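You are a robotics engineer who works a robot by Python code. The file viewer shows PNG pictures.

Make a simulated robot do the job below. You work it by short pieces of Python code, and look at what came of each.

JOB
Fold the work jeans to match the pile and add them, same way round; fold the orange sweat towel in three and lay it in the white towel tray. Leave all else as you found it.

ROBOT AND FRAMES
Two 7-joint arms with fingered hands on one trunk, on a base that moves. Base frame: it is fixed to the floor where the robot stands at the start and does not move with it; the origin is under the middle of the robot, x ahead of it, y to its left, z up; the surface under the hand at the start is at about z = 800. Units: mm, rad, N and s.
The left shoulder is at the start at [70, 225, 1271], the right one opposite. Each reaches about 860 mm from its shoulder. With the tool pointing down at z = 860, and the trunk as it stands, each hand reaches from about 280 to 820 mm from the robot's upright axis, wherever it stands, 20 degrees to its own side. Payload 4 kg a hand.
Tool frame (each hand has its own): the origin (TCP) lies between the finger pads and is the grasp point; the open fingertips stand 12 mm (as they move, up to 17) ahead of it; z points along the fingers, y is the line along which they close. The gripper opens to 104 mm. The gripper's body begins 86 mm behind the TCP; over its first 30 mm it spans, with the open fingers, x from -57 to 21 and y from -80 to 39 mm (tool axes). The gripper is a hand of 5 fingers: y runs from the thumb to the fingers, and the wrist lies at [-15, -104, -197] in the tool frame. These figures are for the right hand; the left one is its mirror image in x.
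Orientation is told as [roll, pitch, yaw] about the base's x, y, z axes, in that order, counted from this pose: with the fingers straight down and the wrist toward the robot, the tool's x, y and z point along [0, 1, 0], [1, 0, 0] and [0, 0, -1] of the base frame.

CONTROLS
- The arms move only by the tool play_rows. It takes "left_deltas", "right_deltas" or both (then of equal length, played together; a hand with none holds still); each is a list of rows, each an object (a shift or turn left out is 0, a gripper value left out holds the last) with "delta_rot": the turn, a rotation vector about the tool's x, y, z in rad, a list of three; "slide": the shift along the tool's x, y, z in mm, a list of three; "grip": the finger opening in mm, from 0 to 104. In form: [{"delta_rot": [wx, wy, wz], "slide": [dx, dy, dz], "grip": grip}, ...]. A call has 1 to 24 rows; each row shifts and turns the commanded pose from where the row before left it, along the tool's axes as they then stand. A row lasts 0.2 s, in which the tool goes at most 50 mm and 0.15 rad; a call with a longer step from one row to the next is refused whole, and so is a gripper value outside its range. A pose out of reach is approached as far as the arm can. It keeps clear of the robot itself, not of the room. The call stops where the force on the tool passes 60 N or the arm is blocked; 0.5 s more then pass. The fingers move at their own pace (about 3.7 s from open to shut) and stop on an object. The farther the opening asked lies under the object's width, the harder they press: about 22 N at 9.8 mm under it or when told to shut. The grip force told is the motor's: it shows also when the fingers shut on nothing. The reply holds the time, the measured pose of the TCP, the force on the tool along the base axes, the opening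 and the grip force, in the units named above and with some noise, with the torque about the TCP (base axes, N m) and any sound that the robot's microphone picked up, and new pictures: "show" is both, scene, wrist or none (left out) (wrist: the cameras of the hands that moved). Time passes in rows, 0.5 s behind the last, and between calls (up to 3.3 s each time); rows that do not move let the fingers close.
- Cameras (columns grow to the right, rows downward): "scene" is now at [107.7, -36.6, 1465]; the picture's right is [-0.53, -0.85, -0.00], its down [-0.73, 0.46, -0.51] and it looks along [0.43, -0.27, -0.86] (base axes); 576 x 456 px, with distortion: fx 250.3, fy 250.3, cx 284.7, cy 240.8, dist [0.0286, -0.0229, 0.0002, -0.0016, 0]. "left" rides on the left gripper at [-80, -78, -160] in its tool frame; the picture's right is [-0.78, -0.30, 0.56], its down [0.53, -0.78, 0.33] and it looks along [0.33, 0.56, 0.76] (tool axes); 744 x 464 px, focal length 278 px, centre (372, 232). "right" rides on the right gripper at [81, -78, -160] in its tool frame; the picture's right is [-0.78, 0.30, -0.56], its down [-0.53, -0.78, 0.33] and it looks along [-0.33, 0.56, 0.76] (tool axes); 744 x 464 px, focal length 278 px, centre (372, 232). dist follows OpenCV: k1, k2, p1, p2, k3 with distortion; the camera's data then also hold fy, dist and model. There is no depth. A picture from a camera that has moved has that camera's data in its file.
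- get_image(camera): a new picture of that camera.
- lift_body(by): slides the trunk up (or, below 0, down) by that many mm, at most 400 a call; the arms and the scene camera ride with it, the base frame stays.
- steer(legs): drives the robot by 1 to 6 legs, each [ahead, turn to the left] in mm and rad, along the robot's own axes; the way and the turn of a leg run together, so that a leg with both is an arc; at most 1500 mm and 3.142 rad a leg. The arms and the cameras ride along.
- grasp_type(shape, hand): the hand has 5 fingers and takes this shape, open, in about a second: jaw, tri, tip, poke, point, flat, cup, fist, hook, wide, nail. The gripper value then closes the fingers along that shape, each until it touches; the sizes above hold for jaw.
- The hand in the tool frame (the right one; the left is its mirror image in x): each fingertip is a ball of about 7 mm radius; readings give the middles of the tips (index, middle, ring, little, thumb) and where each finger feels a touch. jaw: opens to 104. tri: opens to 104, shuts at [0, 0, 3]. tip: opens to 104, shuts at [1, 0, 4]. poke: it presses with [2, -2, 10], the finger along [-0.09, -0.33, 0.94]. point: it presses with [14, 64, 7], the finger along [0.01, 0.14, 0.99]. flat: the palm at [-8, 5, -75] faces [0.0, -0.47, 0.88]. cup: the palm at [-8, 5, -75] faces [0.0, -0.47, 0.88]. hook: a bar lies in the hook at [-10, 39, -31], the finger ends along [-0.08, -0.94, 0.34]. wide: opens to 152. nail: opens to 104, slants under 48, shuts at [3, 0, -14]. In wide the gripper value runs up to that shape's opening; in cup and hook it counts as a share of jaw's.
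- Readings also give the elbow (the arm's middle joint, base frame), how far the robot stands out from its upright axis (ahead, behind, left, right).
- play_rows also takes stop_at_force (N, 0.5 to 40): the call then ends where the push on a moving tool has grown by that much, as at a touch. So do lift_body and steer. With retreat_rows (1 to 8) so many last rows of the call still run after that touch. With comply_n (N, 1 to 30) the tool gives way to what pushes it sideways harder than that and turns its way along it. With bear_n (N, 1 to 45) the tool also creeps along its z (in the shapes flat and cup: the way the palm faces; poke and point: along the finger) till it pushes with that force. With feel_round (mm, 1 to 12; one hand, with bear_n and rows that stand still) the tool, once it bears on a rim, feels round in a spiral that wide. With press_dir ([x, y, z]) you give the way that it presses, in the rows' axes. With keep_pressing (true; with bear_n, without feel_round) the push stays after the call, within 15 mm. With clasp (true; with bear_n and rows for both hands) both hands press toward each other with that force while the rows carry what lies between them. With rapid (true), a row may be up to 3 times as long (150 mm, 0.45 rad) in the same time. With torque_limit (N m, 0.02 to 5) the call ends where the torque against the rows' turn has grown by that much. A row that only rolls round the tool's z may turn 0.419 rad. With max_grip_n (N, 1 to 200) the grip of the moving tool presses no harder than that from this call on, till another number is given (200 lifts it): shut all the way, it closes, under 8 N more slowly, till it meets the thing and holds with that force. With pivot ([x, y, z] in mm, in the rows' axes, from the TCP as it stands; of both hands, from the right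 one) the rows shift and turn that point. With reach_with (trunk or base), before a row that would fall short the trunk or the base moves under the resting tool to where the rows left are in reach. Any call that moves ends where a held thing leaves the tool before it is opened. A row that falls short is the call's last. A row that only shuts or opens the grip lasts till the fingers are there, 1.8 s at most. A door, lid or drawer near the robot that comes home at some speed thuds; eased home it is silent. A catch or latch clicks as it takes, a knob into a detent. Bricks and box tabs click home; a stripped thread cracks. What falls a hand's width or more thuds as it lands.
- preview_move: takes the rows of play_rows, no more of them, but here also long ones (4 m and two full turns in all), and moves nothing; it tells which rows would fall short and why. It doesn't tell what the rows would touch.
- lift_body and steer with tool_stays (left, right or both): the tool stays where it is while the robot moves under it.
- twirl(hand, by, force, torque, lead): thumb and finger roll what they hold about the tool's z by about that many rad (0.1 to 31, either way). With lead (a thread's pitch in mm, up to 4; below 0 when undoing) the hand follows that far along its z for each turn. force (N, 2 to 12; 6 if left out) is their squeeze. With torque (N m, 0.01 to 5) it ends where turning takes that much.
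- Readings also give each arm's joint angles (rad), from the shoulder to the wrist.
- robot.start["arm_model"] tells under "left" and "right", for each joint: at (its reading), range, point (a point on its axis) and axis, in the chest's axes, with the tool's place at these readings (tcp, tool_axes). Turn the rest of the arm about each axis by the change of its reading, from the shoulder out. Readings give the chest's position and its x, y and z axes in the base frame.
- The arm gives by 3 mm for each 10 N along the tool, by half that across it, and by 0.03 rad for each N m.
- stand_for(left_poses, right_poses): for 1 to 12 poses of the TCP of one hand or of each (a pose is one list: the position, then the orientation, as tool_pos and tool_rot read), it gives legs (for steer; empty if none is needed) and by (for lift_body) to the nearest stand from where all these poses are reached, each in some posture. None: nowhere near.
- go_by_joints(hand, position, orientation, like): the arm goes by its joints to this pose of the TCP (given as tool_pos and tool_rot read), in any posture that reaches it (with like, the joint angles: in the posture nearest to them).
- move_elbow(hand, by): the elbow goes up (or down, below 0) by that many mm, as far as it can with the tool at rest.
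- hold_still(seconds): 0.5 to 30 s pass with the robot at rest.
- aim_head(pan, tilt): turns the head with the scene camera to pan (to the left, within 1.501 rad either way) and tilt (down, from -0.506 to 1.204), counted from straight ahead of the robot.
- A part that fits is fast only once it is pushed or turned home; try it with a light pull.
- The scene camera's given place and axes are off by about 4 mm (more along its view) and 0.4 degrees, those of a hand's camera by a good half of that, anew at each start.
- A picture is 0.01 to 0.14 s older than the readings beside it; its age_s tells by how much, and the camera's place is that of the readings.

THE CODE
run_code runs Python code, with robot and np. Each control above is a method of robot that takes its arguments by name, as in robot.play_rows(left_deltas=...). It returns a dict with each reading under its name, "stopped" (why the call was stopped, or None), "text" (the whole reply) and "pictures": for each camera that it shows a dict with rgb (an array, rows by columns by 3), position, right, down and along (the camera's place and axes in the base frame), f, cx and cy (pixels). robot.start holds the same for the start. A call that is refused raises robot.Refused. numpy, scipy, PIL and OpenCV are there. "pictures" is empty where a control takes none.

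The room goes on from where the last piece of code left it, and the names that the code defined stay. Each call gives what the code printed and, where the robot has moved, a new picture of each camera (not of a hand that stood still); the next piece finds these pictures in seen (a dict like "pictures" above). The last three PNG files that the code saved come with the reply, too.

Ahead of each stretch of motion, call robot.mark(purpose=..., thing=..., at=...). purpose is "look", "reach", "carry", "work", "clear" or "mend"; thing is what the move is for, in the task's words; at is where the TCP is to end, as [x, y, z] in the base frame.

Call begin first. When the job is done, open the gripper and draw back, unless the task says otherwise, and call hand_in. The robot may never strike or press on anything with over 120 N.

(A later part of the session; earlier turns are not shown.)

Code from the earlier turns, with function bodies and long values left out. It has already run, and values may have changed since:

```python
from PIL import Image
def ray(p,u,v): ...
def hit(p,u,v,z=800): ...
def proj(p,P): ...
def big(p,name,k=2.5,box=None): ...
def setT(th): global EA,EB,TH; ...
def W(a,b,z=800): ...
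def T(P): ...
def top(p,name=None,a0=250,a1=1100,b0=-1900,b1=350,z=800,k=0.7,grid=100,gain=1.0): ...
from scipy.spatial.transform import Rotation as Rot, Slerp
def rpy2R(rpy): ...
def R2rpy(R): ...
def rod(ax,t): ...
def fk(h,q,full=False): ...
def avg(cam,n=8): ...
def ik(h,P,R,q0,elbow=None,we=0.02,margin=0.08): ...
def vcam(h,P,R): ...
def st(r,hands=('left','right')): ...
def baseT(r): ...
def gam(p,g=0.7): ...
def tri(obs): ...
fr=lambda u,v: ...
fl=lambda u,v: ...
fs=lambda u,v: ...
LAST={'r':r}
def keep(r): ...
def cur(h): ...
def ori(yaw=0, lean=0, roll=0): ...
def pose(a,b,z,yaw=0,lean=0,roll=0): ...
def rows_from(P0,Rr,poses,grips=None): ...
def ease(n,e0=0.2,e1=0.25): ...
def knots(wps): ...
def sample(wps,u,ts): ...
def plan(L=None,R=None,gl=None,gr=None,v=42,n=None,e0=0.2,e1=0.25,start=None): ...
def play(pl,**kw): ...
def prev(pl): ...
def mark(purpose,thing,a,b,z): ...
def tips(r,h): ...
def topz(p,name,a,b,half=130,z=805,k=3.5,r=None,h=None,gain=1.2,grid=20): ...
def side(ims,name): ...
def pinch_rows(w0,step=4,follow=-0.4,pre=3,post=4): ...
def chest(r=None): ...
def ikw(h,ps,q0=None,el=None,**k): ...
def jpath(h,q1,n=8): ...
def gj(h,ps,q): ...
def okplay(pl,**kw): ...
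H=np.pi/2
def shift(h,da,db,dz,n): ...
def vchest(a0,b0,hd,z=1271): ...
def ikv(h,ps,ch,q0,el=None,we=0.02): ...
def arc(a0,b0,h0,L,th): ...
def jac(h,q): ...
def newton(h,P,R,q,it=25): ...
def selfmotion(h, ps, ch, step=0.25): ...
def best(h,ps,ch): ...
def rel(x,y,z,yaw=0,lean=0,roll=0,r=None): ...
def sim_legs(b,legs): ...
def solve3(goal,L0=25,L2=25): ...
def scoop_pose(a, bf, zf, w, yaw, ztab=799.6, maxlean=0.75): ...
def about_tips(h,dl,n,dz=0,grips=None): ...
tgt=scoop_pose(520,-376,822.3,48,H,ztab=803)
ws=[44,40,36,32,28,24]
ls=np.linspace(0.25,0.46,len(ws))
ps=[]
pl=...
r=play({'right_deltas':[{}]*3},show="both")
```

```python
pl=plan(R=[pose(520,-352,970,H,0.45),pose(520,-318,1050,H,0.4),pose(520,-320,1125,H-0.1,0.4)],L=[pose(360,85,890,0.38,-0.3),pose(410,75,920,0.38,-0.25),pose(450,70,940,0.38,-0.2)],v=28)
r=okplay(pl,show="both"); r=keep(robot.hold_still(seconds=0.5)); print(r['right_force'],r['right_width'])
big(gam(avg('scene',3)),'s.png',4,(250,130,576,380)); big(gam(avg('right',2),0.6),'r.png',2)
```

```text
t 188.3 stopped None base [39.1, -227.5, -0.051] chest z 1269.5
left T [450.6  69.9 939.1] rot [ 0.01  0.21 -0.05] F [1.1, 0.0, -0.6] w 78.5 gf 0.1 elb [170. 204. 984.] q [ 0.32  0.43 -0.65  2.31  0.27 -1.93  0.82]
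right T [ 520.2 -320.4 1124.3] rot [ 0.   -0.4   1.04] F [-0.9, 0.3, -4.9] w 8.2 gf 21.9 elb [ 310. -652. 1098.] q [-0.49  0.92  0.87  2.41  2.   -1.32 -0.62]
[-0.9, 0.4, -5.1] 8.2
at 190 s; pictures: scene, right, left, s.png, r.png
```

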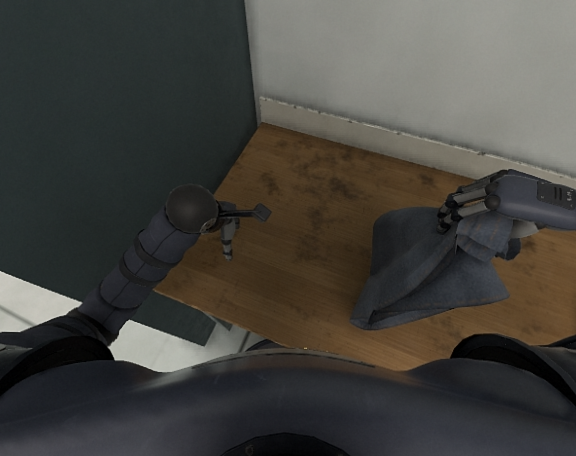

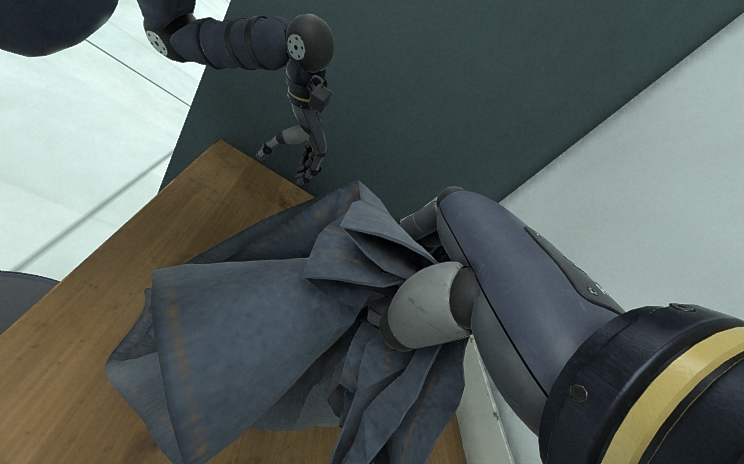

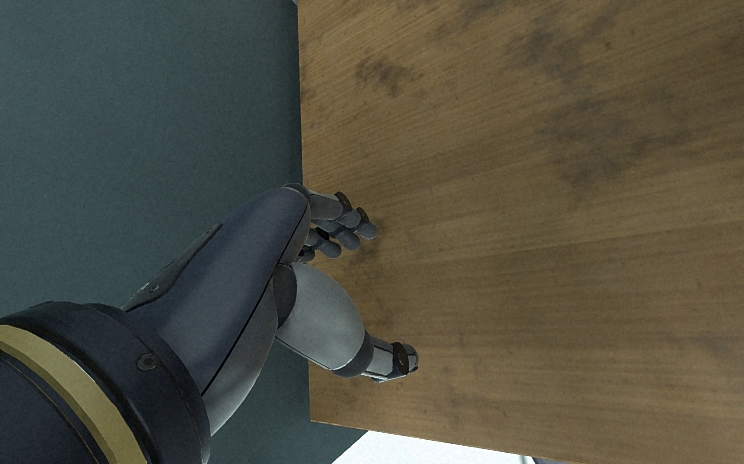

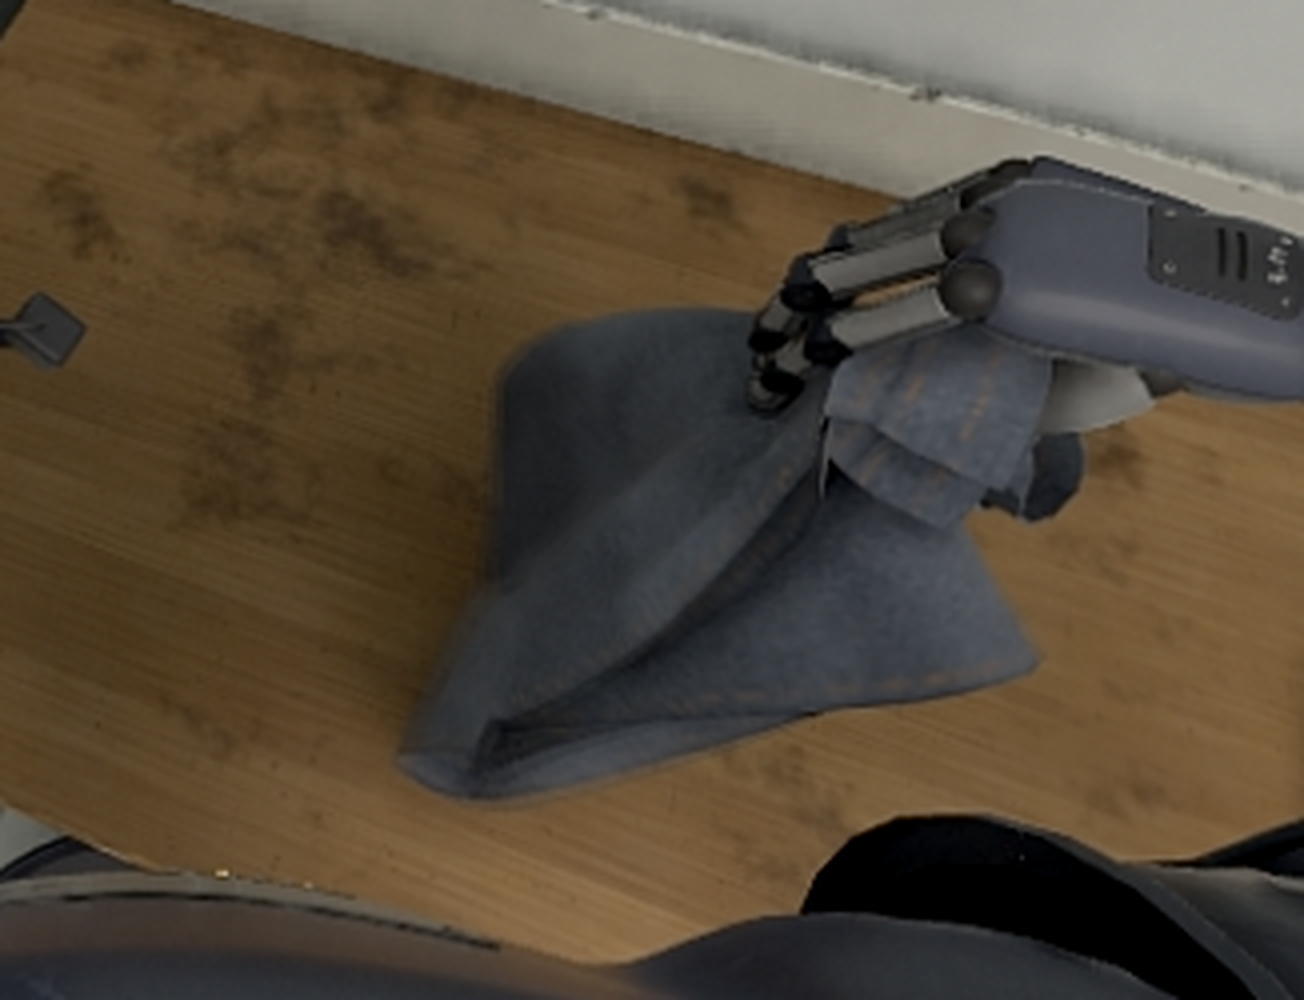

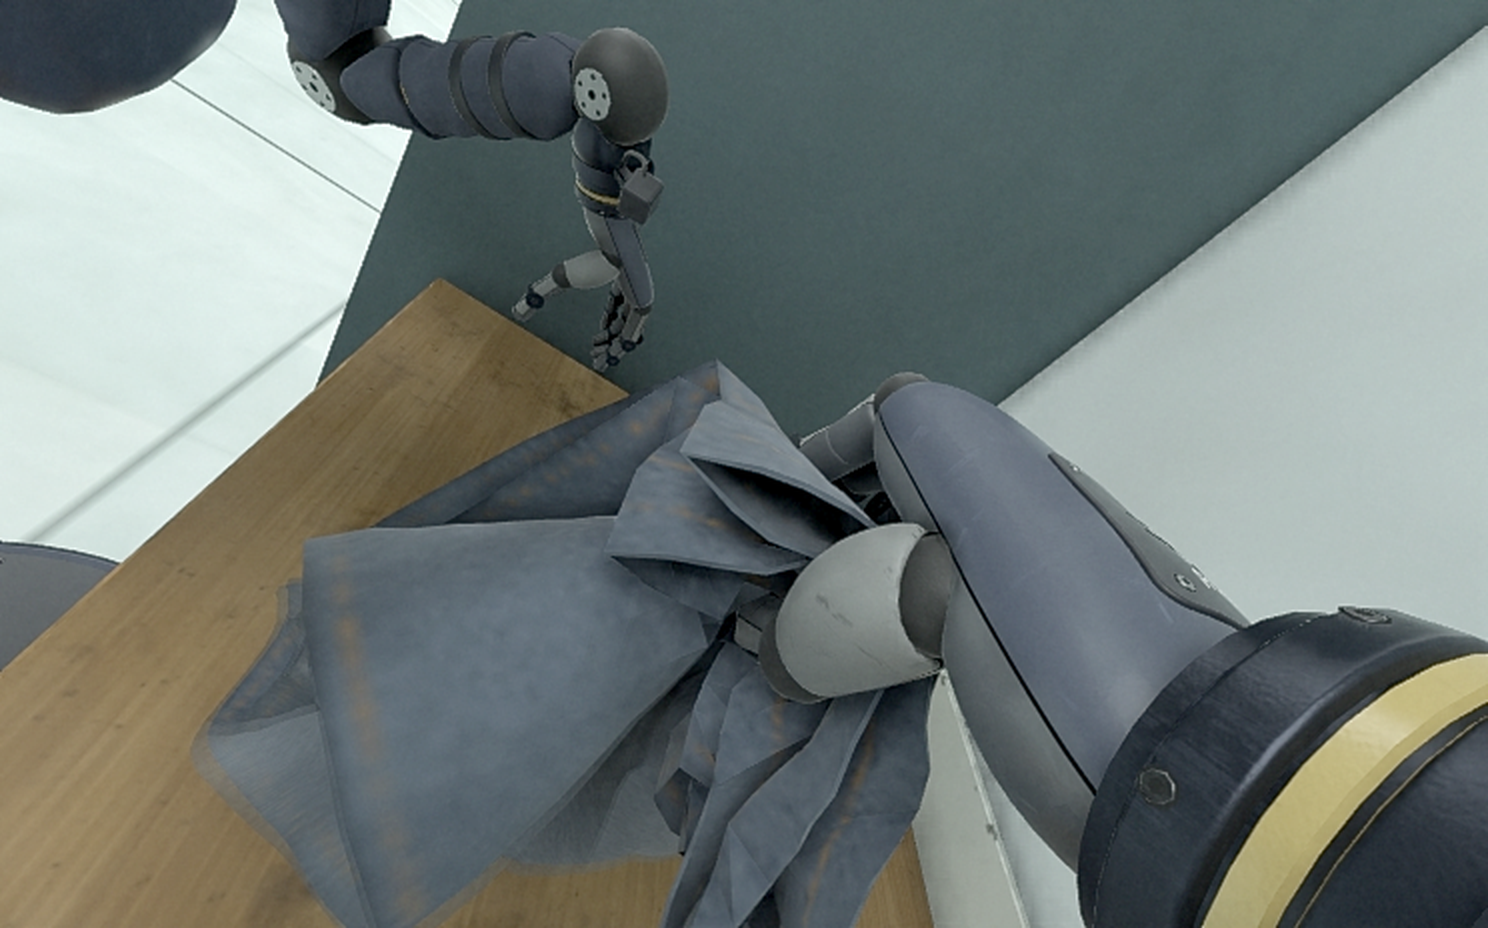

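```python
a=robot.get_image(camera='scene')['pictures']['scene']; b=robot.get_image(camera='right')['pictures']['right']
side([Image.fromarray(gam(a)['rgb']).crop((330,180,530,350)).resize((800,680),Image.LANCZOS),Image.fromarray(gam(b,0.6)['rgb']).crop((60,200,370,464)).resize((798,680),Image.LANCZOS)],'z.png')
X,e=tri([(a,350,320),(b,102,368)]); print(T(X),e)
legs=solve3((210,-1100,-0.6),30,130); print(legs,sim_legs(baseT(LAST['r']),legs[:2]))
print(robot.hold_still(seconds=0.5)['right_width'])
```

```text
[ 406.19 -271.48  768.73] [8.8, 24.3]
[[30.0, -1.953], [785.1, 0.0], [130.0, 0.971]] (np.float64(151.87685198758595), np.float64(-989.4549572360604), -1.5710000000000002)
8.2
at 194 s; pictures: scene, z.png
```

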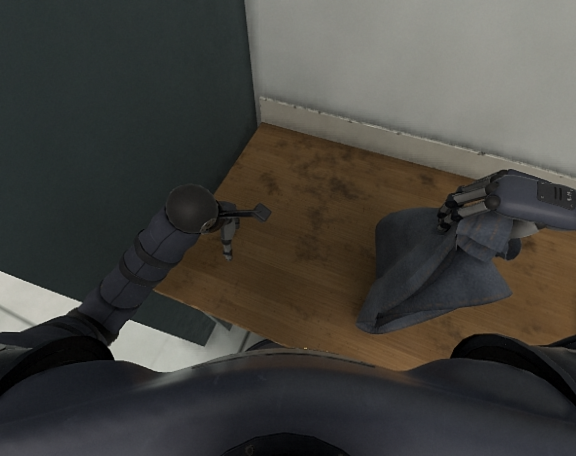

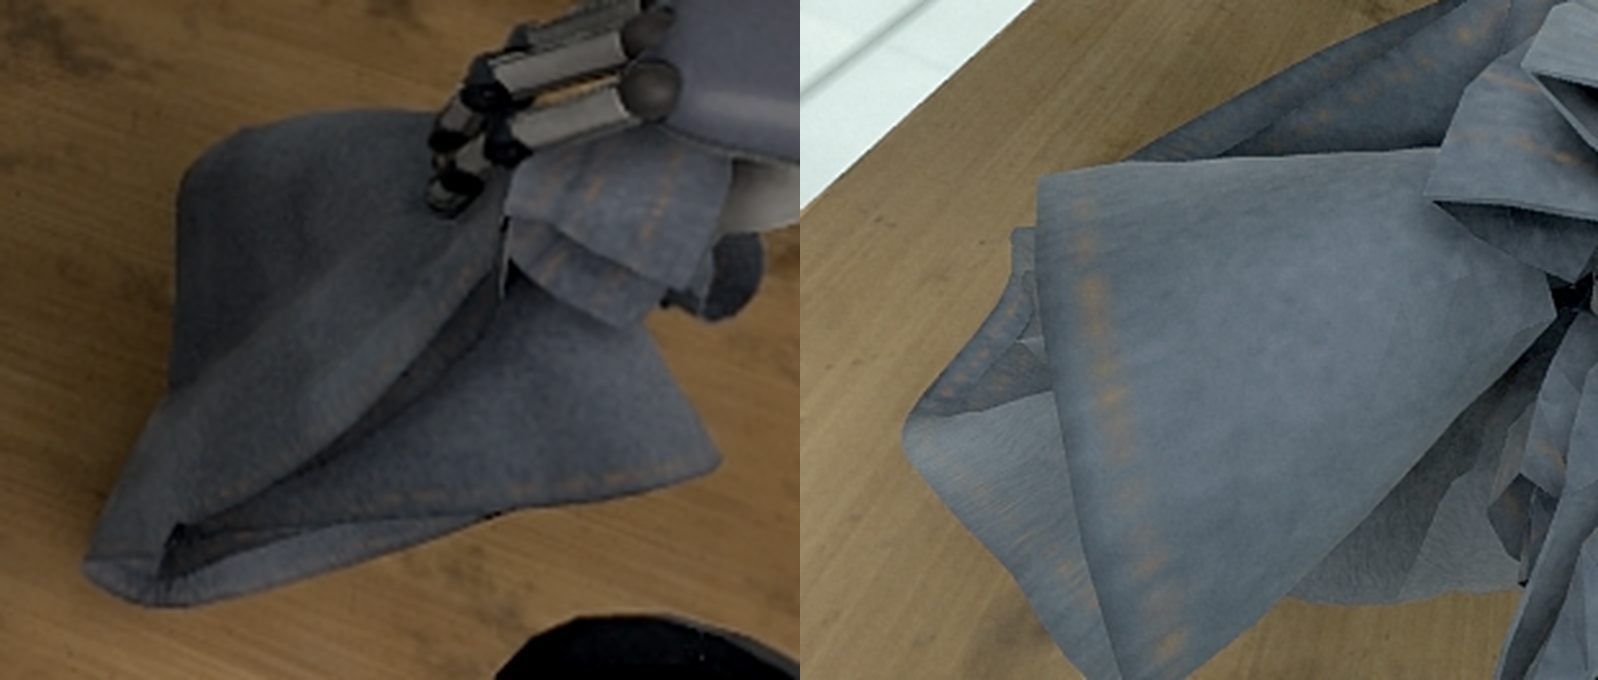

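```python
X,e=tri([(a,352,322),(b,100,367)]); print(T(X),e)
legs=solve3((205,-1095,-0.65),30,130); print(legs)
r=keep(robot.steer(legs=legs)); st(r); print(baseT(r))
S10=avg('scene',2); top(gam(S10),'t5.png',z=832,b0=-1700,b1=-700,a0=280,a1=1060,k=1.4,grid=50)
```

```text
[ 402.85 -275.08  776.6 ] [8.1, 22.5]
[[30.0, -1.956], [778.2, 0.0], [130.0, 0.924]]
t 205.2 stopped None base [-294.8, -1056.2, -1.129] chest z 1269.5
left T [  553.3 -1242.9   940.2] rot [ 0.01  0.2  -1.12] F [0.2, -1.5, -0.9] w 78.5 gf 0.0 elb [ 538. -933.  984.] q [ 0.32  0.43 -0.65  2.31  0.27 -1.93  0.82]
right T [  243.8 -1491.1  1124.1] rot [-0.   -0.4  -0.04] F [0.8, -0.5, -7.0] w 8.2 gf 22.7 elb [ -148. -1464.  1097.] q [-0.49  0.92  0.87  2.41  2.   -1.31 -0.62]
(np.float64(175.58388754973083), np.float64(-1082.421257382228), -0.696)
at 206 s; pictures: scene, right, left, t5.png
```

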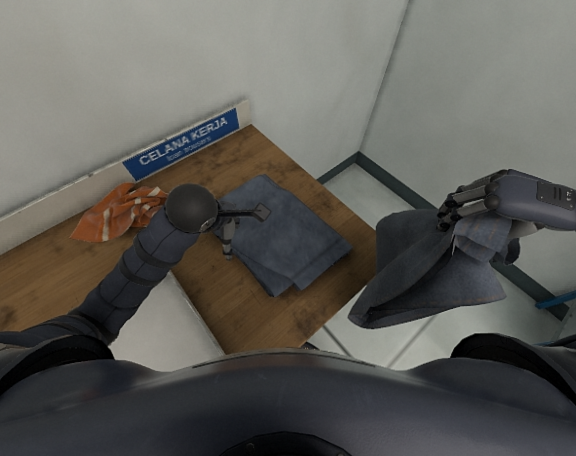

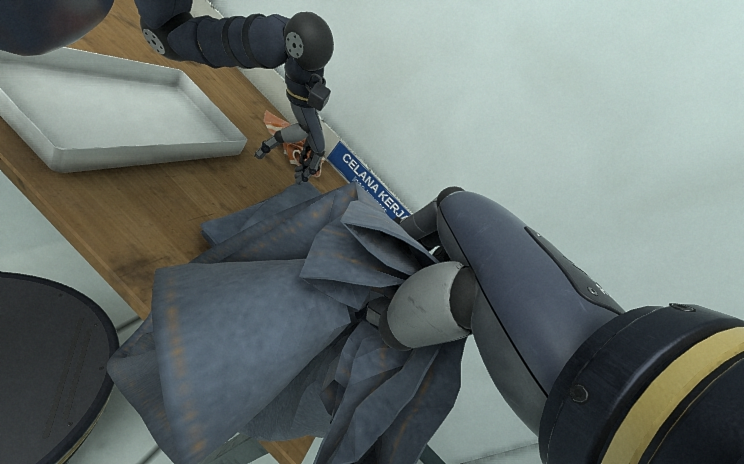

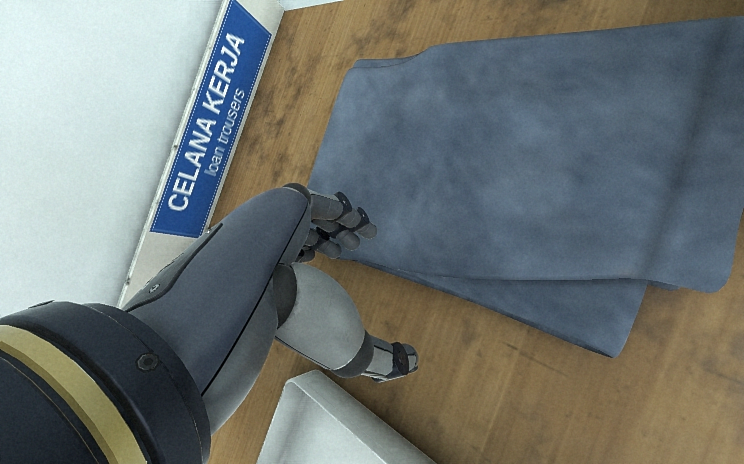

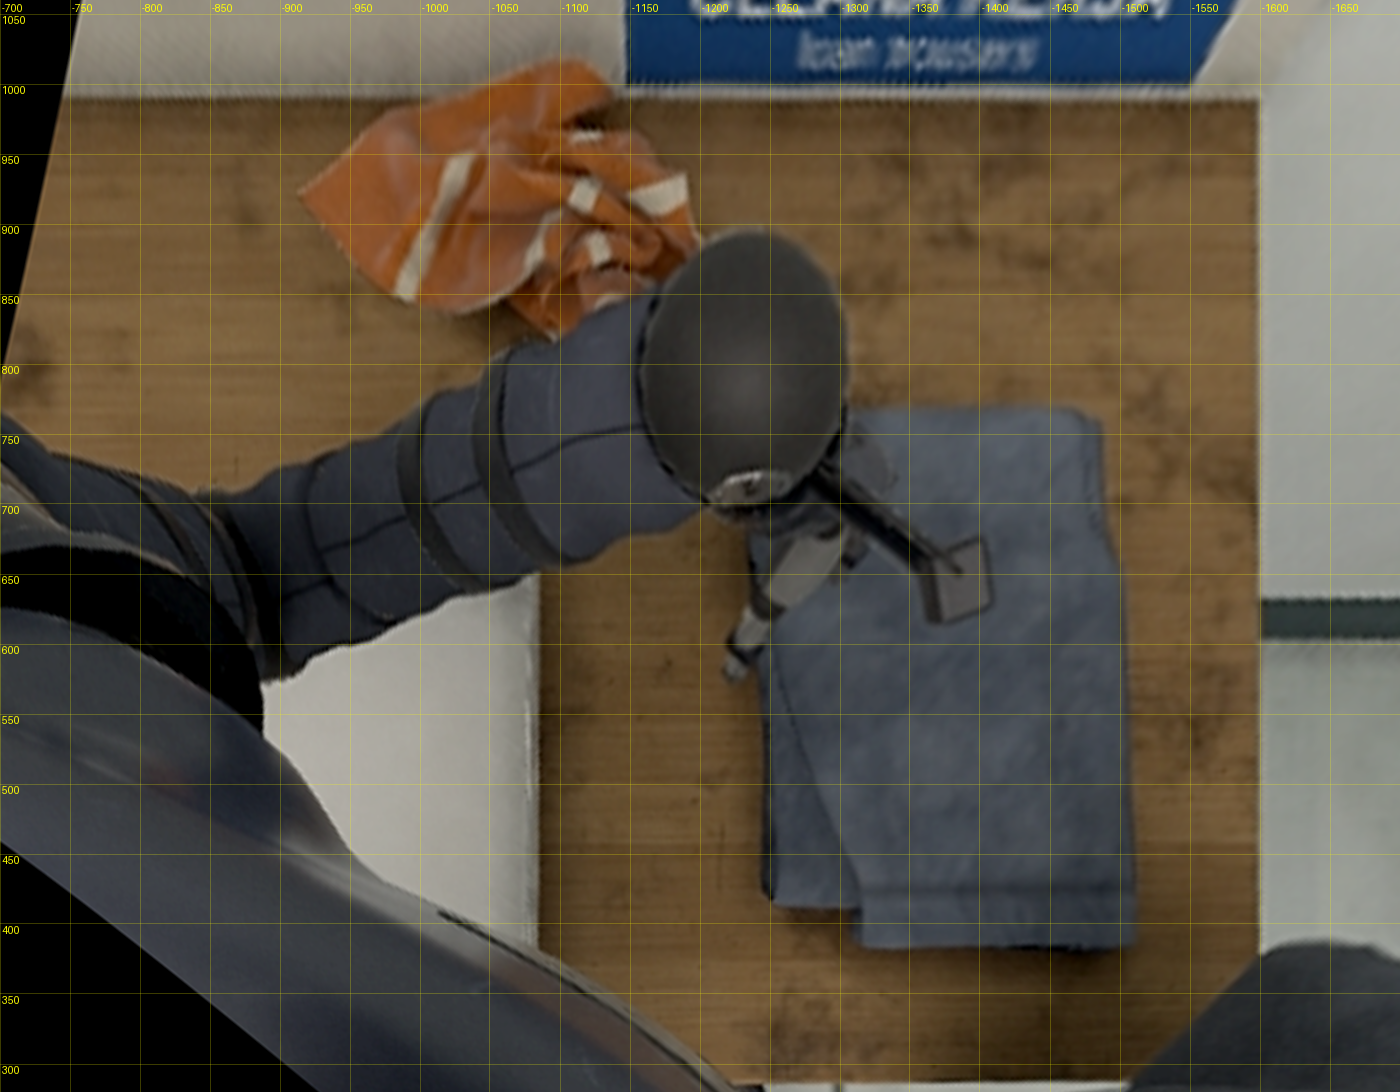

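```python
L10=avg('left',3); S10=avg('scene',3)
def uvS(a,b,z=832): return proj(S10,W(a,b,z))
for n,(l,sab) in dict(foldl=((617,355),(412,-1252)),wl=((722,291),(383,-1314)),farr=((352,66),(768,-1468)),crotch=((435,44),(660,-1497))).items():
    X,e=tri([(L10,*l),(S10,*uvS(*sab))]); print(n,T(X).round(),e)
top(L10,'t5.png',z=830,b0=-1600,b1=-1100,a0=330,a1=850,k=2,grid=50)
```

```text
foldl [  407. -1251.   850.] [2.6, 0.7]
wl [  377. -1310.   862.] [5.7, 1.3]
farr [  747. -1464.   850.] [6.1, 2.5]
crotch [  618. -1466.   885.] [7.5, 2.5]
at 209 s; pictures: t5.png
```

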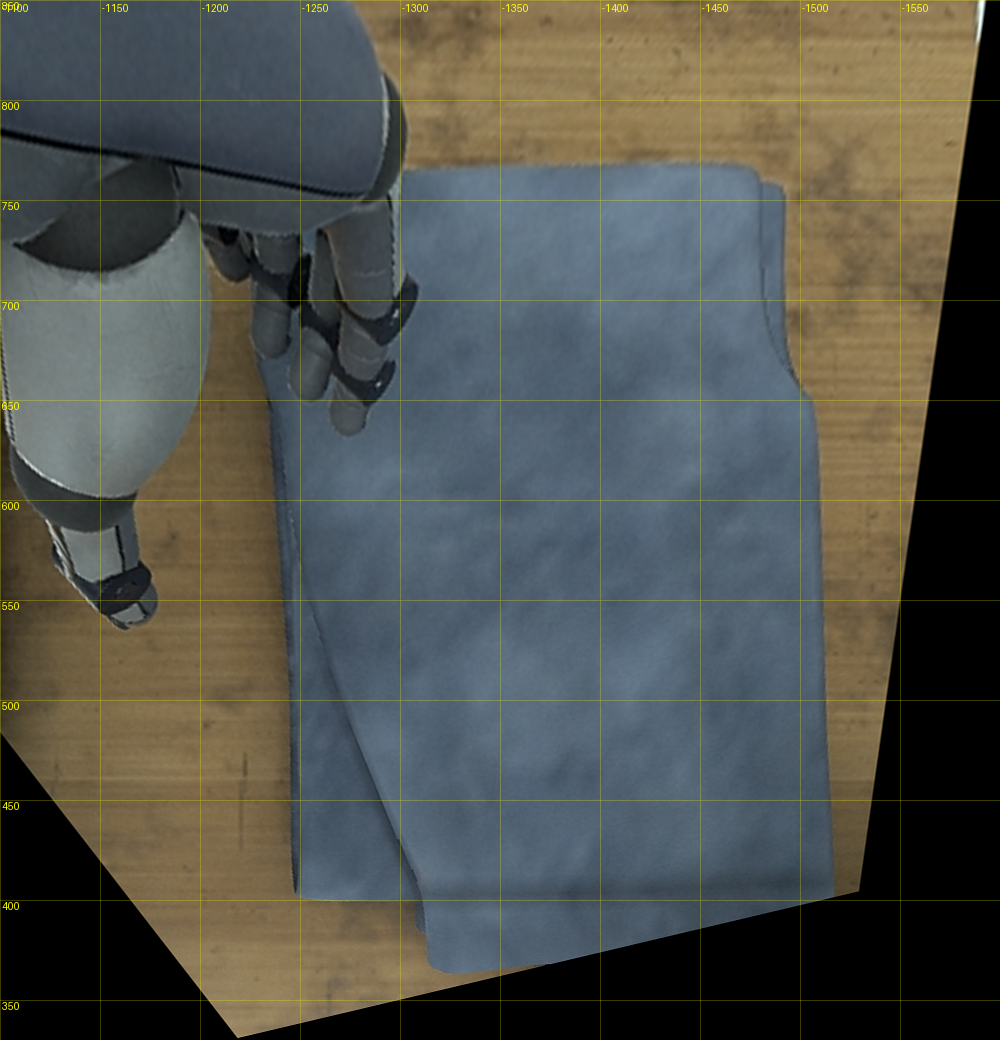

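```python
kw=dict(b0=-1620,b1=-1100,a0=280,a1=880,k=1.5,grid=50)
side([top(L10,None,z=800,**kw),top(gam(S10),None,z=800,**kw)],'t4.png')
side([top(L10,None,z=848,**kw),top(gam(S10),None,z=848,**kw)],'t5.png')
print(T(L10['position']),T(S10['position']))
```

```text
[  468.75 -1277.4   1111.5 ] [  263.54 -1161.4   1460.8 ]
at 209 s; pictures: t4.png, t5.png
```

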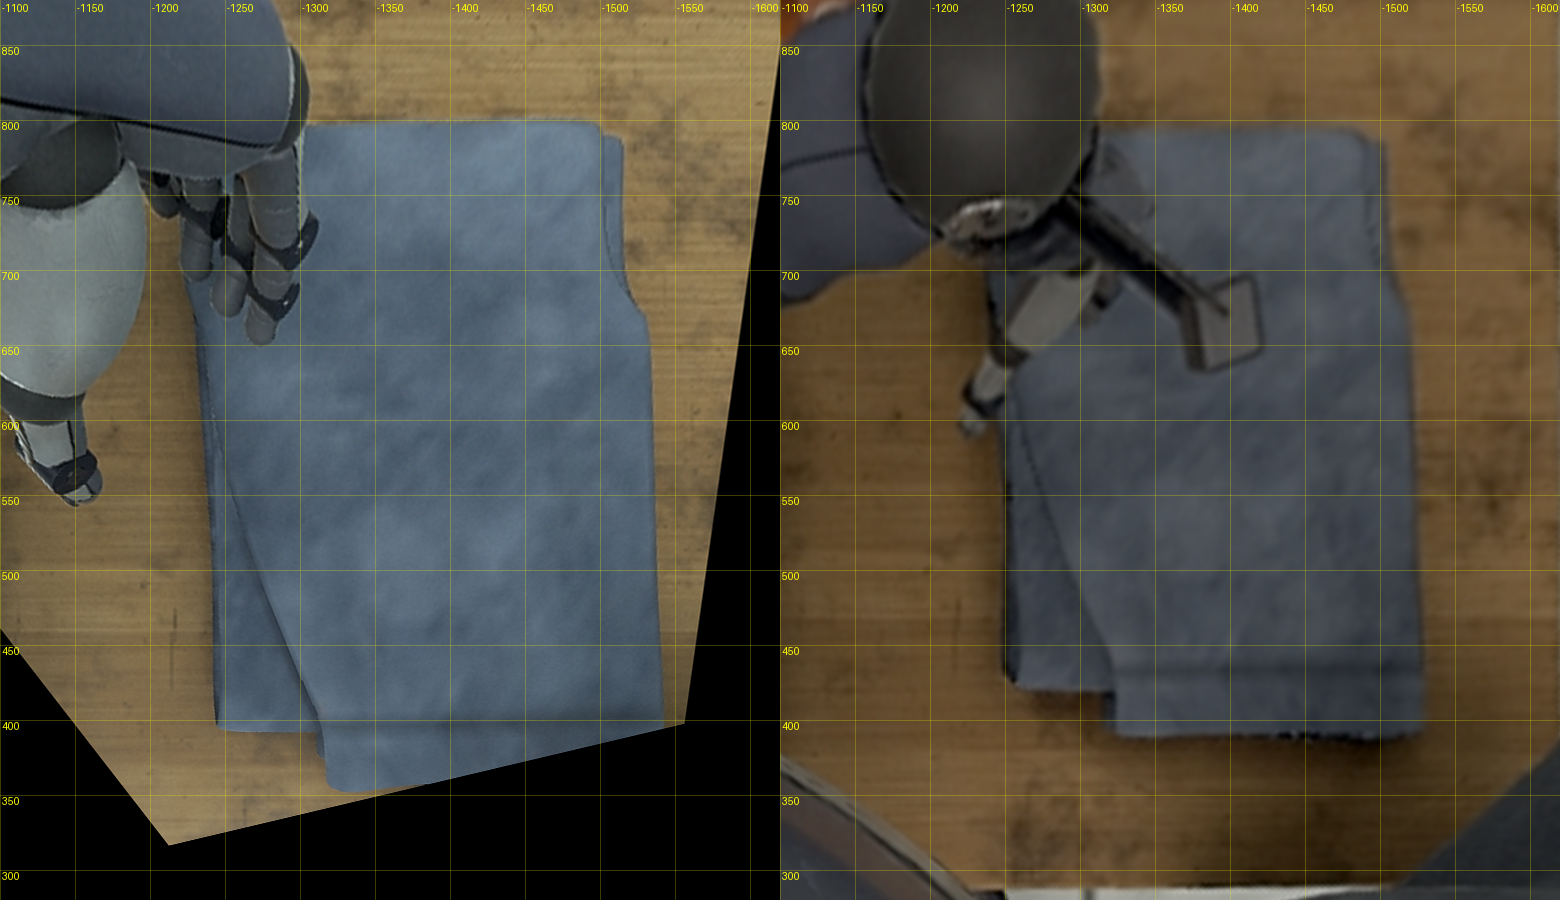

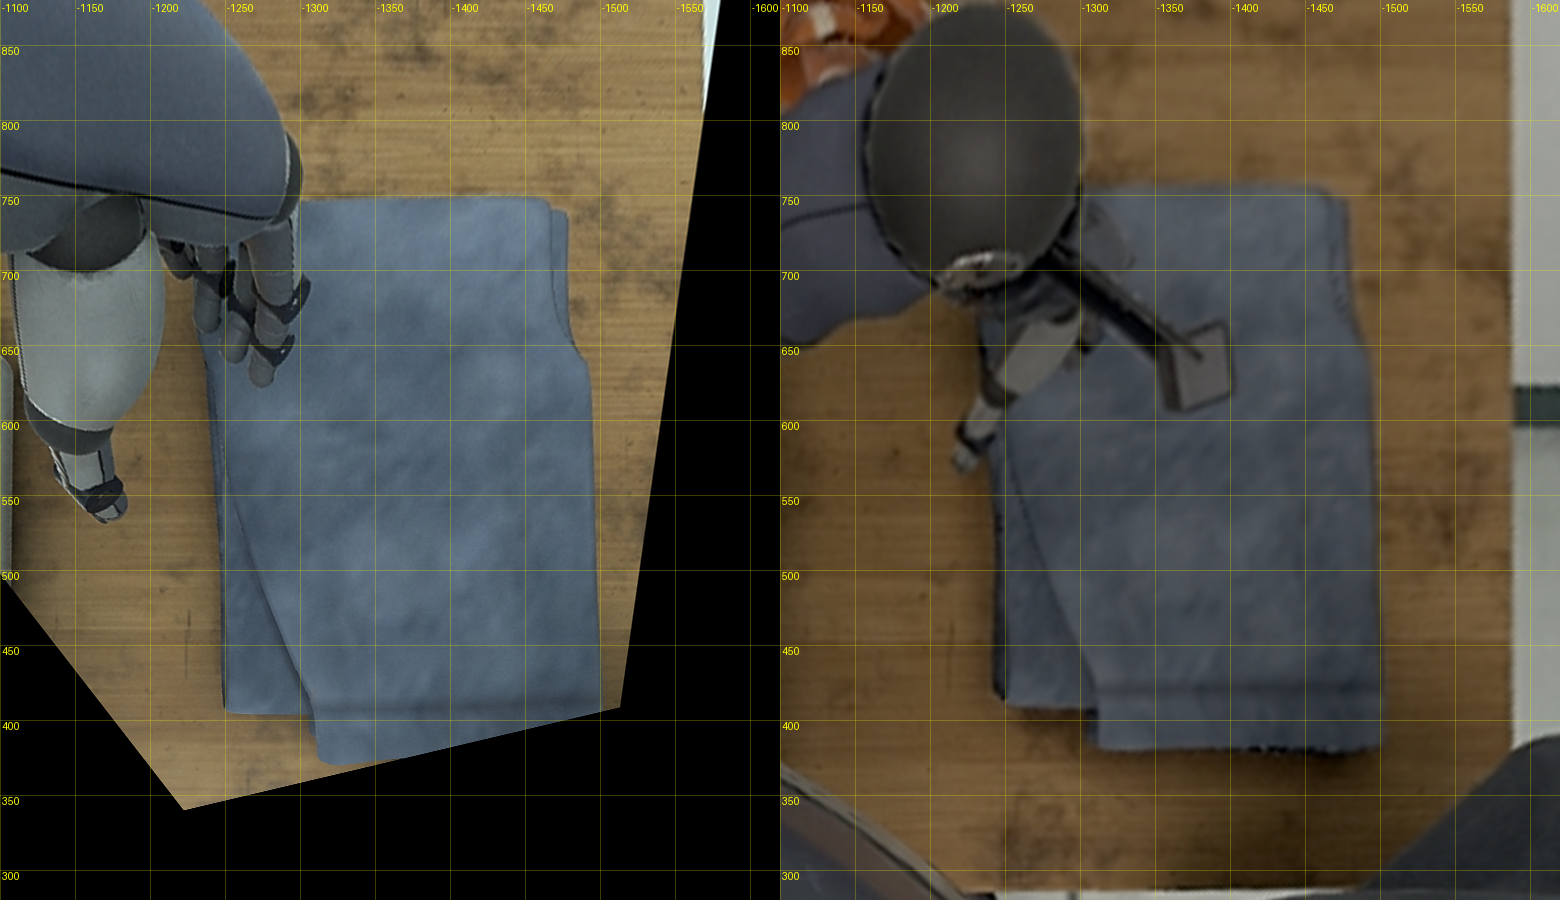

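```python
mark("carry","the folded work jeans",512,-1371,868)
pl=plan(R=[pose(480,-1420,1150,0.2,0.4),pose(750,-1364,1145,0.03,0.35)],L=[pose(570,-1140,965,-0.8,-0.1),pose(600,-1060,975,-0.9,0)],v=30,e0=0.3,e1=0.45)
r=okplay(pl,show="both")
big(gam(avg('scene',1)),'s.png',4,(130,80,450,330))
```

```text
Traceback (most recent call last):
  File "code71", line 4, in <module>
    r=okplay(pl,show="both")
  File "code26", line 14, in okplay
    if 'every row is in reach' not in t: raise RuntimeError(t)
                                         ^^^^^^^^^^^^^^^^^^^^^
RuntimeError: left hand would fall short: row 5, 6, 7, 8, 9, 10, 11, 12, 13 (row 5: joint 4 at its end (1 is at the shoulder); short by 20.0 mm and 0.035 rad; the last pose is in reach with the trunk moved by 100.0 mm; with reach_with the robot looks for a place from which the rows are in reach)
left fingertips at the last pose, as now bent (base frame): [[106.0, -1261.0, 971.0], [122.0, -1257.0, 971.0], [139.0, -1254.0, 975.0], [154.0, -1250.0, 990.0], [89.0, -1167.0, 972.0]]
right fingertips at the last pose, as now bent (base frame): [[124.0, -1553.0, 1145.0], [116.0, -1568.0, 1145.0], [105.0, -1581.0, 1146.0], [95.0, -1593.0, 1158.0], [102.0, -1547.0, 1139.0]]
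at 209 s; pictures: scene
```

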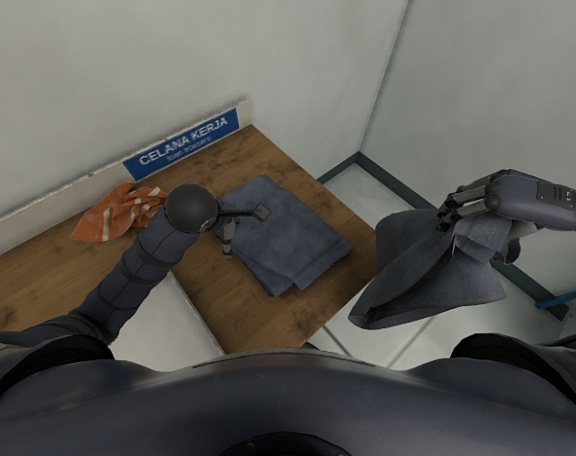

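```python
pl=plan(R=[pose(480,-1420,1150,0.2,0.4),pose(750,-1364,1145,0.03,0.35)],L=[pose(660,-1170,950,-0.8,-0.15),pose(730,-1070,960,-1.0,-0.05)],v=30,e0=0.3,e1=0.45)
r=okplay(pl,show="both")
big(gam(avg('scene',1)),'s.png',4,(130,80,450,330))
```

```text
t 214.5 stopped None base [-294.9, -1056.2, -1.129] chest z 1270.4
left T [  697.1 -1127.2   954.1] rot [-0.    0.11 -1.32] F [-0.5, -2.8, -0.9] w 78.5 gf 0.1 elb [ 554. -777. 1062.] q [ 0.01  0.89 -0.07  2.23  0.79 -1.43  0.36]
right T [  594.7 -1393.5  1149.7] rot [ 0.   -0.37 -0.31] F [-0.9, 0.8, -4.6] w 7.9 gf 22.2 elb [  183. -1602.  1376.] q [-1.17  2.56  1.19  2.05  0.84 -0.57  1.2 ]
at 215 s; pictures: scene, right, left, s.png
```

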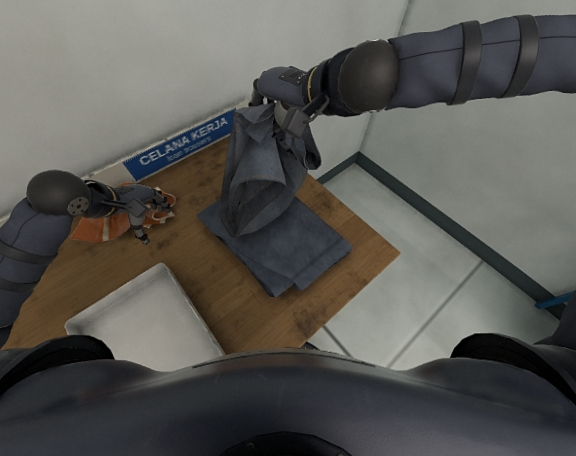

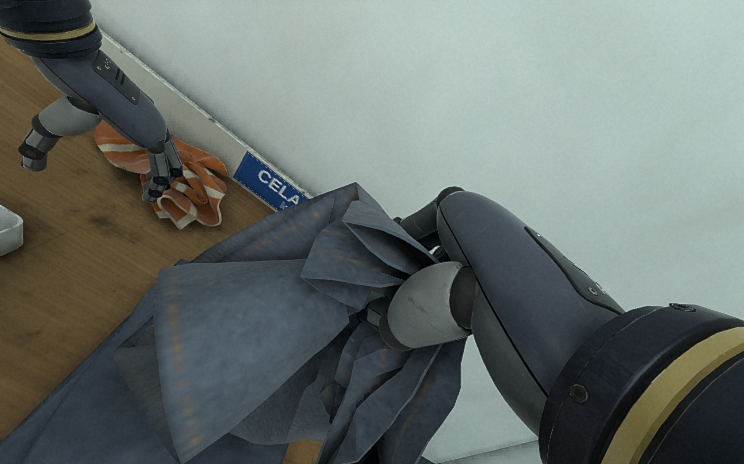

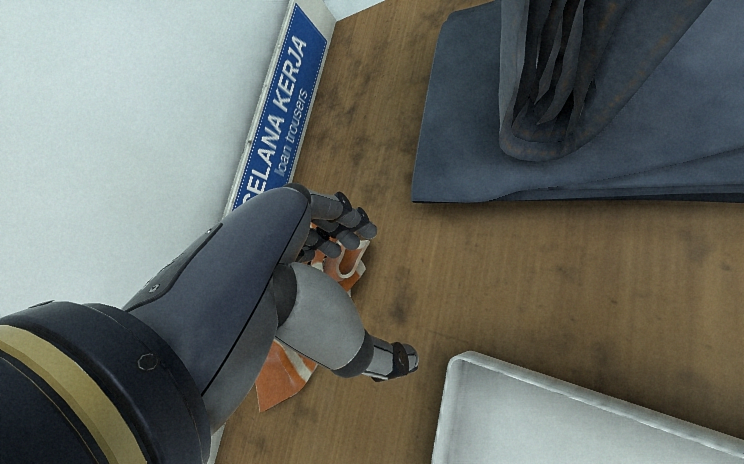

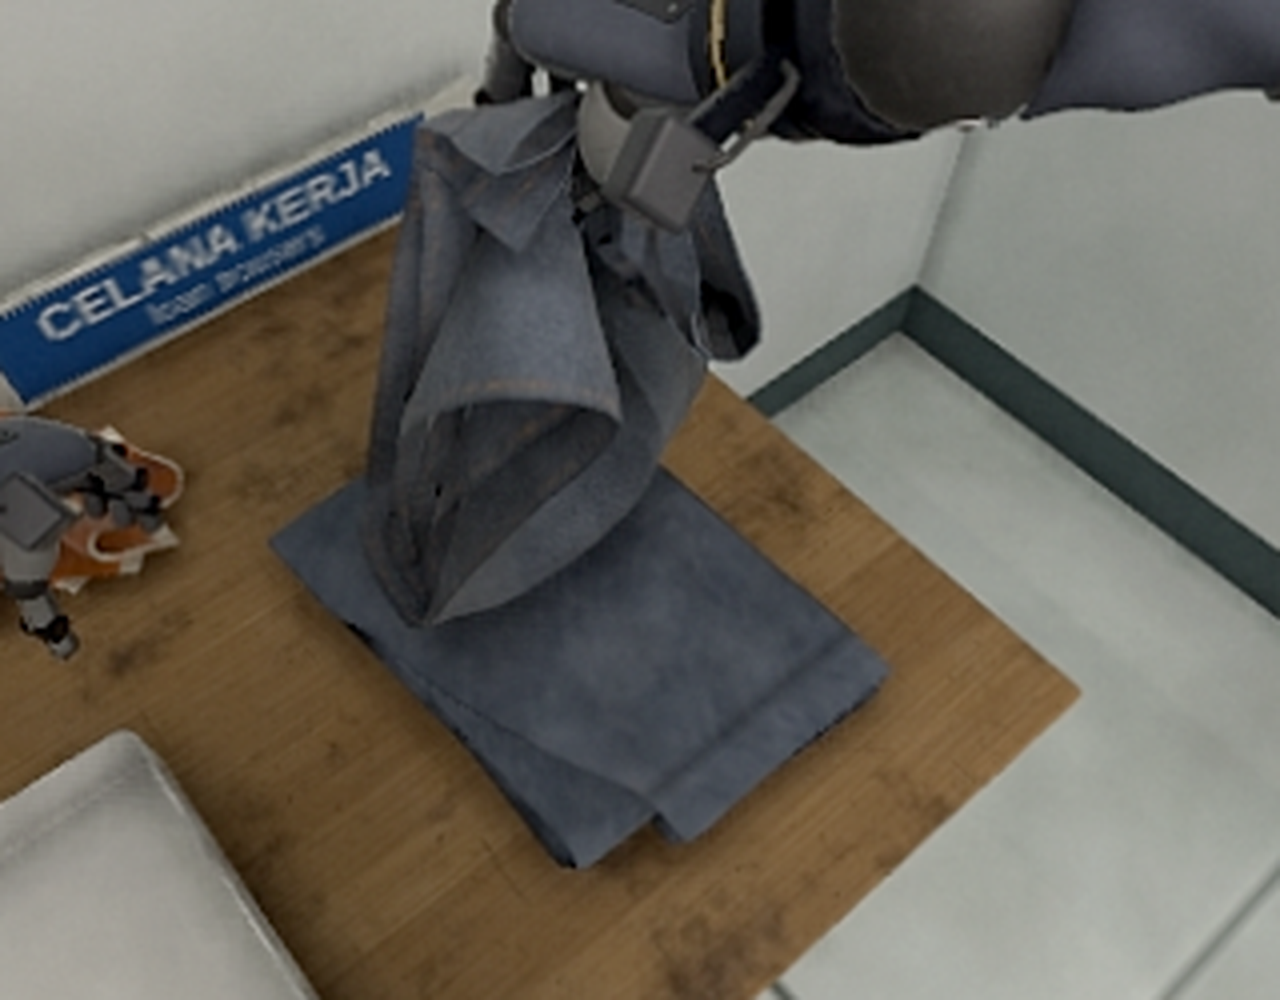

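```python
print(r['text'][-900:])
X,e=tri([(seen['scene'],235,236),(seen['left'],535,158)]); print(T(X),e)
def trace(h,step=0.2,n=25,P=None):
    c,Rc=chest(); q0=np.array(LAST['r'][h+'_joint angles']); p,Rt=fk(h,q0)
    for sg in (1,-1):
        qq=q0.copy(); pv=None; print('dir',sg)
        for i in range(n):
            _,_,pts,J=jac(h,qq); nv=np.linalg.svd(J)[2][-1]; nv=nv*(sg if pv is None else np.sign(nv@pv)); pv=nv
            if i%2==0: print('  ',qq,T(c+Rc@pts[3]).round())
            qq,ok=newton(h,p,Rt,qq+step*nv)
trace('right')
```

```text
0.8, -4.6]
right_torque: [-0.22, -0.12, -0.01]
right_width: 7.9
right_gripper_force: 22.2
right_shape: jaw
right_fingertips: [[5.2, 13.0, 4.5], [-10.9, 11.7, 3.7], [-27.6, 8.6, 1.2], [-43.4, 7.0, -11.4], [0.6, -10.4, 2.3]]
right_joint angles: [-1.168, 2.559, 1.194, 2.053, 0.838, -0.572, 1.201]
right_elbow: [-506.0, -1531.0, 1376.0]
right hand out of reach, approached as far as the arm can: row 3 (row 3: joint 1, 2 at its end (1 is at the shoulder); short by 7.0 mm and 0.0 rad)
left joints allow a turn about the tool's z of: [3.665, -0.873]
right joints allow a turn about the tool's z of: [0.0, -0.175]
trunk travel left (down, up): [-765.0, 175.0]
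robot x, y, heading: [-294.9, -1056.2, -1.129]
stands out: [570.0, 270.0, 560.0, 460.0]
chest position: [-296.7, -1060.8, 1270.4]
chest axes: [[0.4292, -0.9032, -0.0008], [0.9032, 0.4292, 0.0], [0.0004, -0.0008, 1.0]]
head pan, tilt: [0.0, 1.08]
[  622.6  -1275.03   837.57] [0.0, 0.1]
dir 1
   [-1.17  2.56  1.19  2.05  0.84 -0.57  1.2 ] [  184. -1603.  1376.]
   [-1.    2.63  1.    2.05  0.72 -0.45  1.44] [  188. -1581.  1421.]
   [-0.89  2.71  0.86  2.05  0.54 -0.37  1.72] [  195. -1557.  1454.]
   [-0.8   2.78  0.76  2.05  0.32 -0.33  2.02] [  201. -1535.  1478.]
   [-0.74  2.85  0.68  2.05  0.08 -0.31  2.32] [  207. -1514.  1496.]
   [-0.69  2.92  0.61  2.05 -0.15 -0.31  2.62] [  214. -1493.  1510.]
   [-0.64  3.    0.53  2.05 -0.39 -0.34  2.92] [  222. -1467.  1524.]
   [-0.58  3.1   0.45  2.05 -0.6  -0.39  3.22] [  233. -1435.  1536.]
   [-0.52  3.24  0.35  2.05 -0.77 -0.5   3.51] [  249. -1390.  1545.]
   [-0.47  3.43  0.23  2.05 -0.88 -0.65  3.77] [  270. -1332.  1544.]
   [-0.43  3.65  0.09  2.05 -0.91 -0.84  3.99] [  295. -1267.  1524.]
   [-0.42  3.89 -0.07  2.05 -0.89 -1.04  4.19] [  319. -1208.  1484.]
   [-0.48  4.11 -0.26  2.05 -0.83 -1.22  4.36] [  339. -1165.  1431.]
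dir -1
   [-1.17  2.56  1.19  2.05  0.84 -0.57  1.2 ] [  184. -1603.  1376.]
   [-1.37  2.51  1.43  2.05  0.9  -0.71  1.  ] [  183. -1617.  1323.]
   [-1.59  2.51  1.67  2.05  0.91 -0.86  0.84] [  185. -1620.  1267.]
   [-1.81  2.55  1.92  2.05  0.89 -1.01  0.69] [  192. -1612.  1210.]
   [-2.01  2.64  2.16  2.05  0.85 -1.17  0.54] [  204. -1590.  1153.]
   [-2.19  2.78  2.38  2.05  0.78 -1.34  0.37] [  222. -1553.  1099.]
   [-2.34  2.96  2.58  2.05  0.67 -1.5   0.19] [  244. -1500.  1056.]
   [-2.45  3.17  2.74  2.05  0.54 -1.64 -0.01] [  269. -1437.  1029.]
   [-2.52  3.38  2.89  2.05  0.38 -1.75 -0.23] [  294. -1369.  1022.]
   [-2.57  3.6   3.02  2.05  0.2  -1.82 -0.46] [  317. -1303.  1034.]
   [-2.58  3.82  3.16  2.05  0.02 -1.84 -0.7 ] [  337. -1244.  1064.]
   [-2.55  4.03  3.32  2.05 -0.17 -1.82 -0.93] [  351. -1195.  1107.]
   [-2.45  4.22  3.54  2.05 -0.32 -1.77 -1.13] [  360. -1160.  1156.]
at 215 s; pictures: none, as the robot has not moved
```

```python
c,Rc=chest(); ch=(c+[0,0,110],Rc); q0=np.array(LAST['r']['right_joint angles']); res=[]
for tg in (pose(750,-1364,1230,0.03,0.35),pose(750,-1364,1200,0.03,0.35),pose(600,-1394,1260,0.1,0.35),pose(680,-1380,1260,0.05,0.35),pose(750,-1364,1230,0.03,0.1)):
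    for m,q,el in selfmotion('right',tg,ch):
        if m<0.15 or q[1]>1.5: continue
        Ps=[];Zs=[]
        for t in np.linspace(0,1,15):
            p,Rt=fk('right',q0+(q-q0)*t); Ps.append(T(ch[0]+Rc@p)); Zs.append(Rc@Rt)
        Ps=np.array(Ps); Ln=np.linalg.norm(np.diff(Ps,axis=0),axis=1).sum(); ang=max(np.linalg.norm(Rot.from_matrix(Z@Zs[0].T).as_rotvec()) for Z in Zs)
        res.append((Ln+300*ang,Ln,ang,m,T(tg[0]),q,Ps,tg))
res.sort(key=lambda x:x[0])
for x in res[:8]: print(round(x[1]),round(x[2],2),round(x[3],2),x[4].round(),x[5],x[6].min(0).round(),x[6].max(0).round())
print(res[0][6].round())
```

```text
984 1.0 0.48 [  600. -1394.  1260.] [ 1.94  0.57 -1.89  2.03  0.89 -0.63  1.15] [  339. -1767.  1256.] [  600. -1393.  1341.]
979 1.02 0.48 [  600. -1394.  1260.] [ 2.05  0.53 -2.03  2.03  0.85 -0.55  1.28] [  345. -1764.  1259.] [  601. -1393.  1342.]
993 0.99 0.48 [  600. -1394.  1260.] [ 1.81  0.6  -1.74  2.03  0.92 -0.73  1.03] [  335. -1770.  1247.] [  600. -1393.  1339.]
1005 0.98 0.48 [  600. -1394.  1260.] [ 1.67  0.61 -1.59  2.03  0.92 -0.82  0.93] [  332. -1772.  1238.] [  600. -1393.  1337.]
988 1.05 0.42 [  600. -1394.  1260.] [ 2.15  0.48 -2.15  2.03  0.77 -0.47  1.43] [  351. -1763.  1259.] [  604. -1387.  1343.]
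1019 0.98 0.48 [  600. -1394.  1260.] [ 1.53  0.6  -1.43  2.03  0.92 -0.92  0.83] [  329. -1775.  1228.] [  600. -1393.  1335.]
1006 1.08 0.32 [  600. -1394.  1260.] [ 2.24  0.43 -2.24  2.03  0.67 -0.41  1.6 ] [  354. -1763.  1259.] [  606. -1374.  1344.]
1035 0.98 0.48 [  600. -1394.  1260.] [ 1.4   0.58 -1.28  2.03  0.9  -1.02  0.74] [  324. -1778.  1216.] [  600. -1393.  1333.]
[[  595. -1393.  1259.]
 [  565. -1512.  1283.]
 [  514. -1613.  1314.]
 [  451. -1689.  1336.]
 [  392. -1738.  1341.]
 [  352. -1763.  1327.]
 [  339. -1767.  1302.]
 [  358. -1752.  1277.]
 [  401. -1718.  1260.]
 [  457. -1668.  1256.]
 [  512. -1604.  1263.]
 [  557. -1533.  1272.]
 [  585. -1466.  1277.]
 [  598. -1415.  1272.]
 [  600. -1394.  1260.]]
at 215 s; pictures: none, as the robot has not moved
```

```python
a0,b0,h0=baseT(LAST['r']); P,R=cur('right'); q=np.array(LAST['r']['right_joint angles'])
for hd in np.arange(h0,0.2,0.05):
    c,Rc=vchest(a0,b0,hd); q,ok=newton('right',Rc.T@(P-c),Rc.T@R,q)
    _,_,pts,_=fk('right',q,True)
    E0=np.array([70,-225-330,0]); print(round(hd,2),q,pts[3].round(),pts[5].round(),np.linalg.norm(pts[5]-E0).round())
```

```text
-0.7 [-1.17  2.55  1.19  2.04  0.85 -0.55  1.19] [ 335. -393.  105.] [ 417. -104.   24.] 570.0
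-0.65 [-1.16  2.48  1.18  2.09  0.83 -0.58  1.2 ] [ 322. -412.  103.] [ 412. -125.   24.] 550.0
-0.6 [-1.15  2.41  1.16  2.13  0.82 -0.61  1.21] [ 308. -431.   99.] [ 405. -145.   24.] 530.0
-0.55 [-1.13  2.34  1.15  2.18  0.81 -0.64  1.21] [ 293. -449.   96.] [ 397. -165.   24.] 509.0
-0.5 [-1.12  2.26  1.13  2.22  0.8  -0.66  1.21] [ 276. -467.   92.] [ 388. -185.   24.] 489.0
-0.45 [-1.1   2.19  1.12  2.26  0.8  -0.69  1.21] [ 257. -483.   86.] [ 379. -204.   24.] 468.0
-0.4 [-1.07  2.11  1.1   2.3   0.8  -0.71  1.19] [ 236. -499.   80.] [ 368. -223.   24.] 447.0
-0.35 [-1.05  2.03  1.08  2.34  0.8  -0.74  1.17] [ 214. -513.   72.] [ 356. -241.   24.] 426.0
-0.3 [-1.02  1.94  1.06  2.38  0.81 -0.77  1.15] [ 191. -526.   62.] [ 344. -259.   24.] 404.0
-0.25 [-1.    1.85  1.04  2.41  0.82 -0.8   1.11] [ 165. -537.   50.] [ 330. -275.   24.] 383.0
-0.2 [-0.97  1.75  1.03  2.45  0.84 -0.83  1.06] [ 139. -546.   35.] [ 316. -292.   24.] 361.0
-0.15 [-0.94  1.65  1.03  2.48  0.87 -0.87  1.  ] [ 111. -552.   17.] [ 301. -307.   24.] 340.0
-0.1 [-0.92  1.54  1.04  2.51  0.9  -0.92  0.94] [  82. -555.   -3.] [ 286. -322.   24.] 319.0
-0.05 [-0.9   1.43  1.06  2.54  0.93 -0.96  0.87] [  54. -554.  -25.] [ 269. -336.   24.] 297.0
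0.0 [-0.9   1.32  1.09  2.56  0.97 -1.01  0.79] [  26. -549.  -47.] [ 252. -349.   24.] 276.0
0.05 [-0.9   1.21  1.14  2.59  1.   -1.05  0.72] [  -2. -540.  -68.] [ 234. -361.   24.] 256.0
0.1 [-0.9   1.11  1.19  2.61  1.04 -1.09  0.66] [ -29. -528.  -87.] [ 216. -372.   24.] 235.0
0.15 [-0.91  1.    1.26  2.62  1.08 -1.12  0.59] [ -54. -513. -104.] [ 197. -382.   24.] 216.0
at 215 s; pictures: none, as the robot has not moved
```

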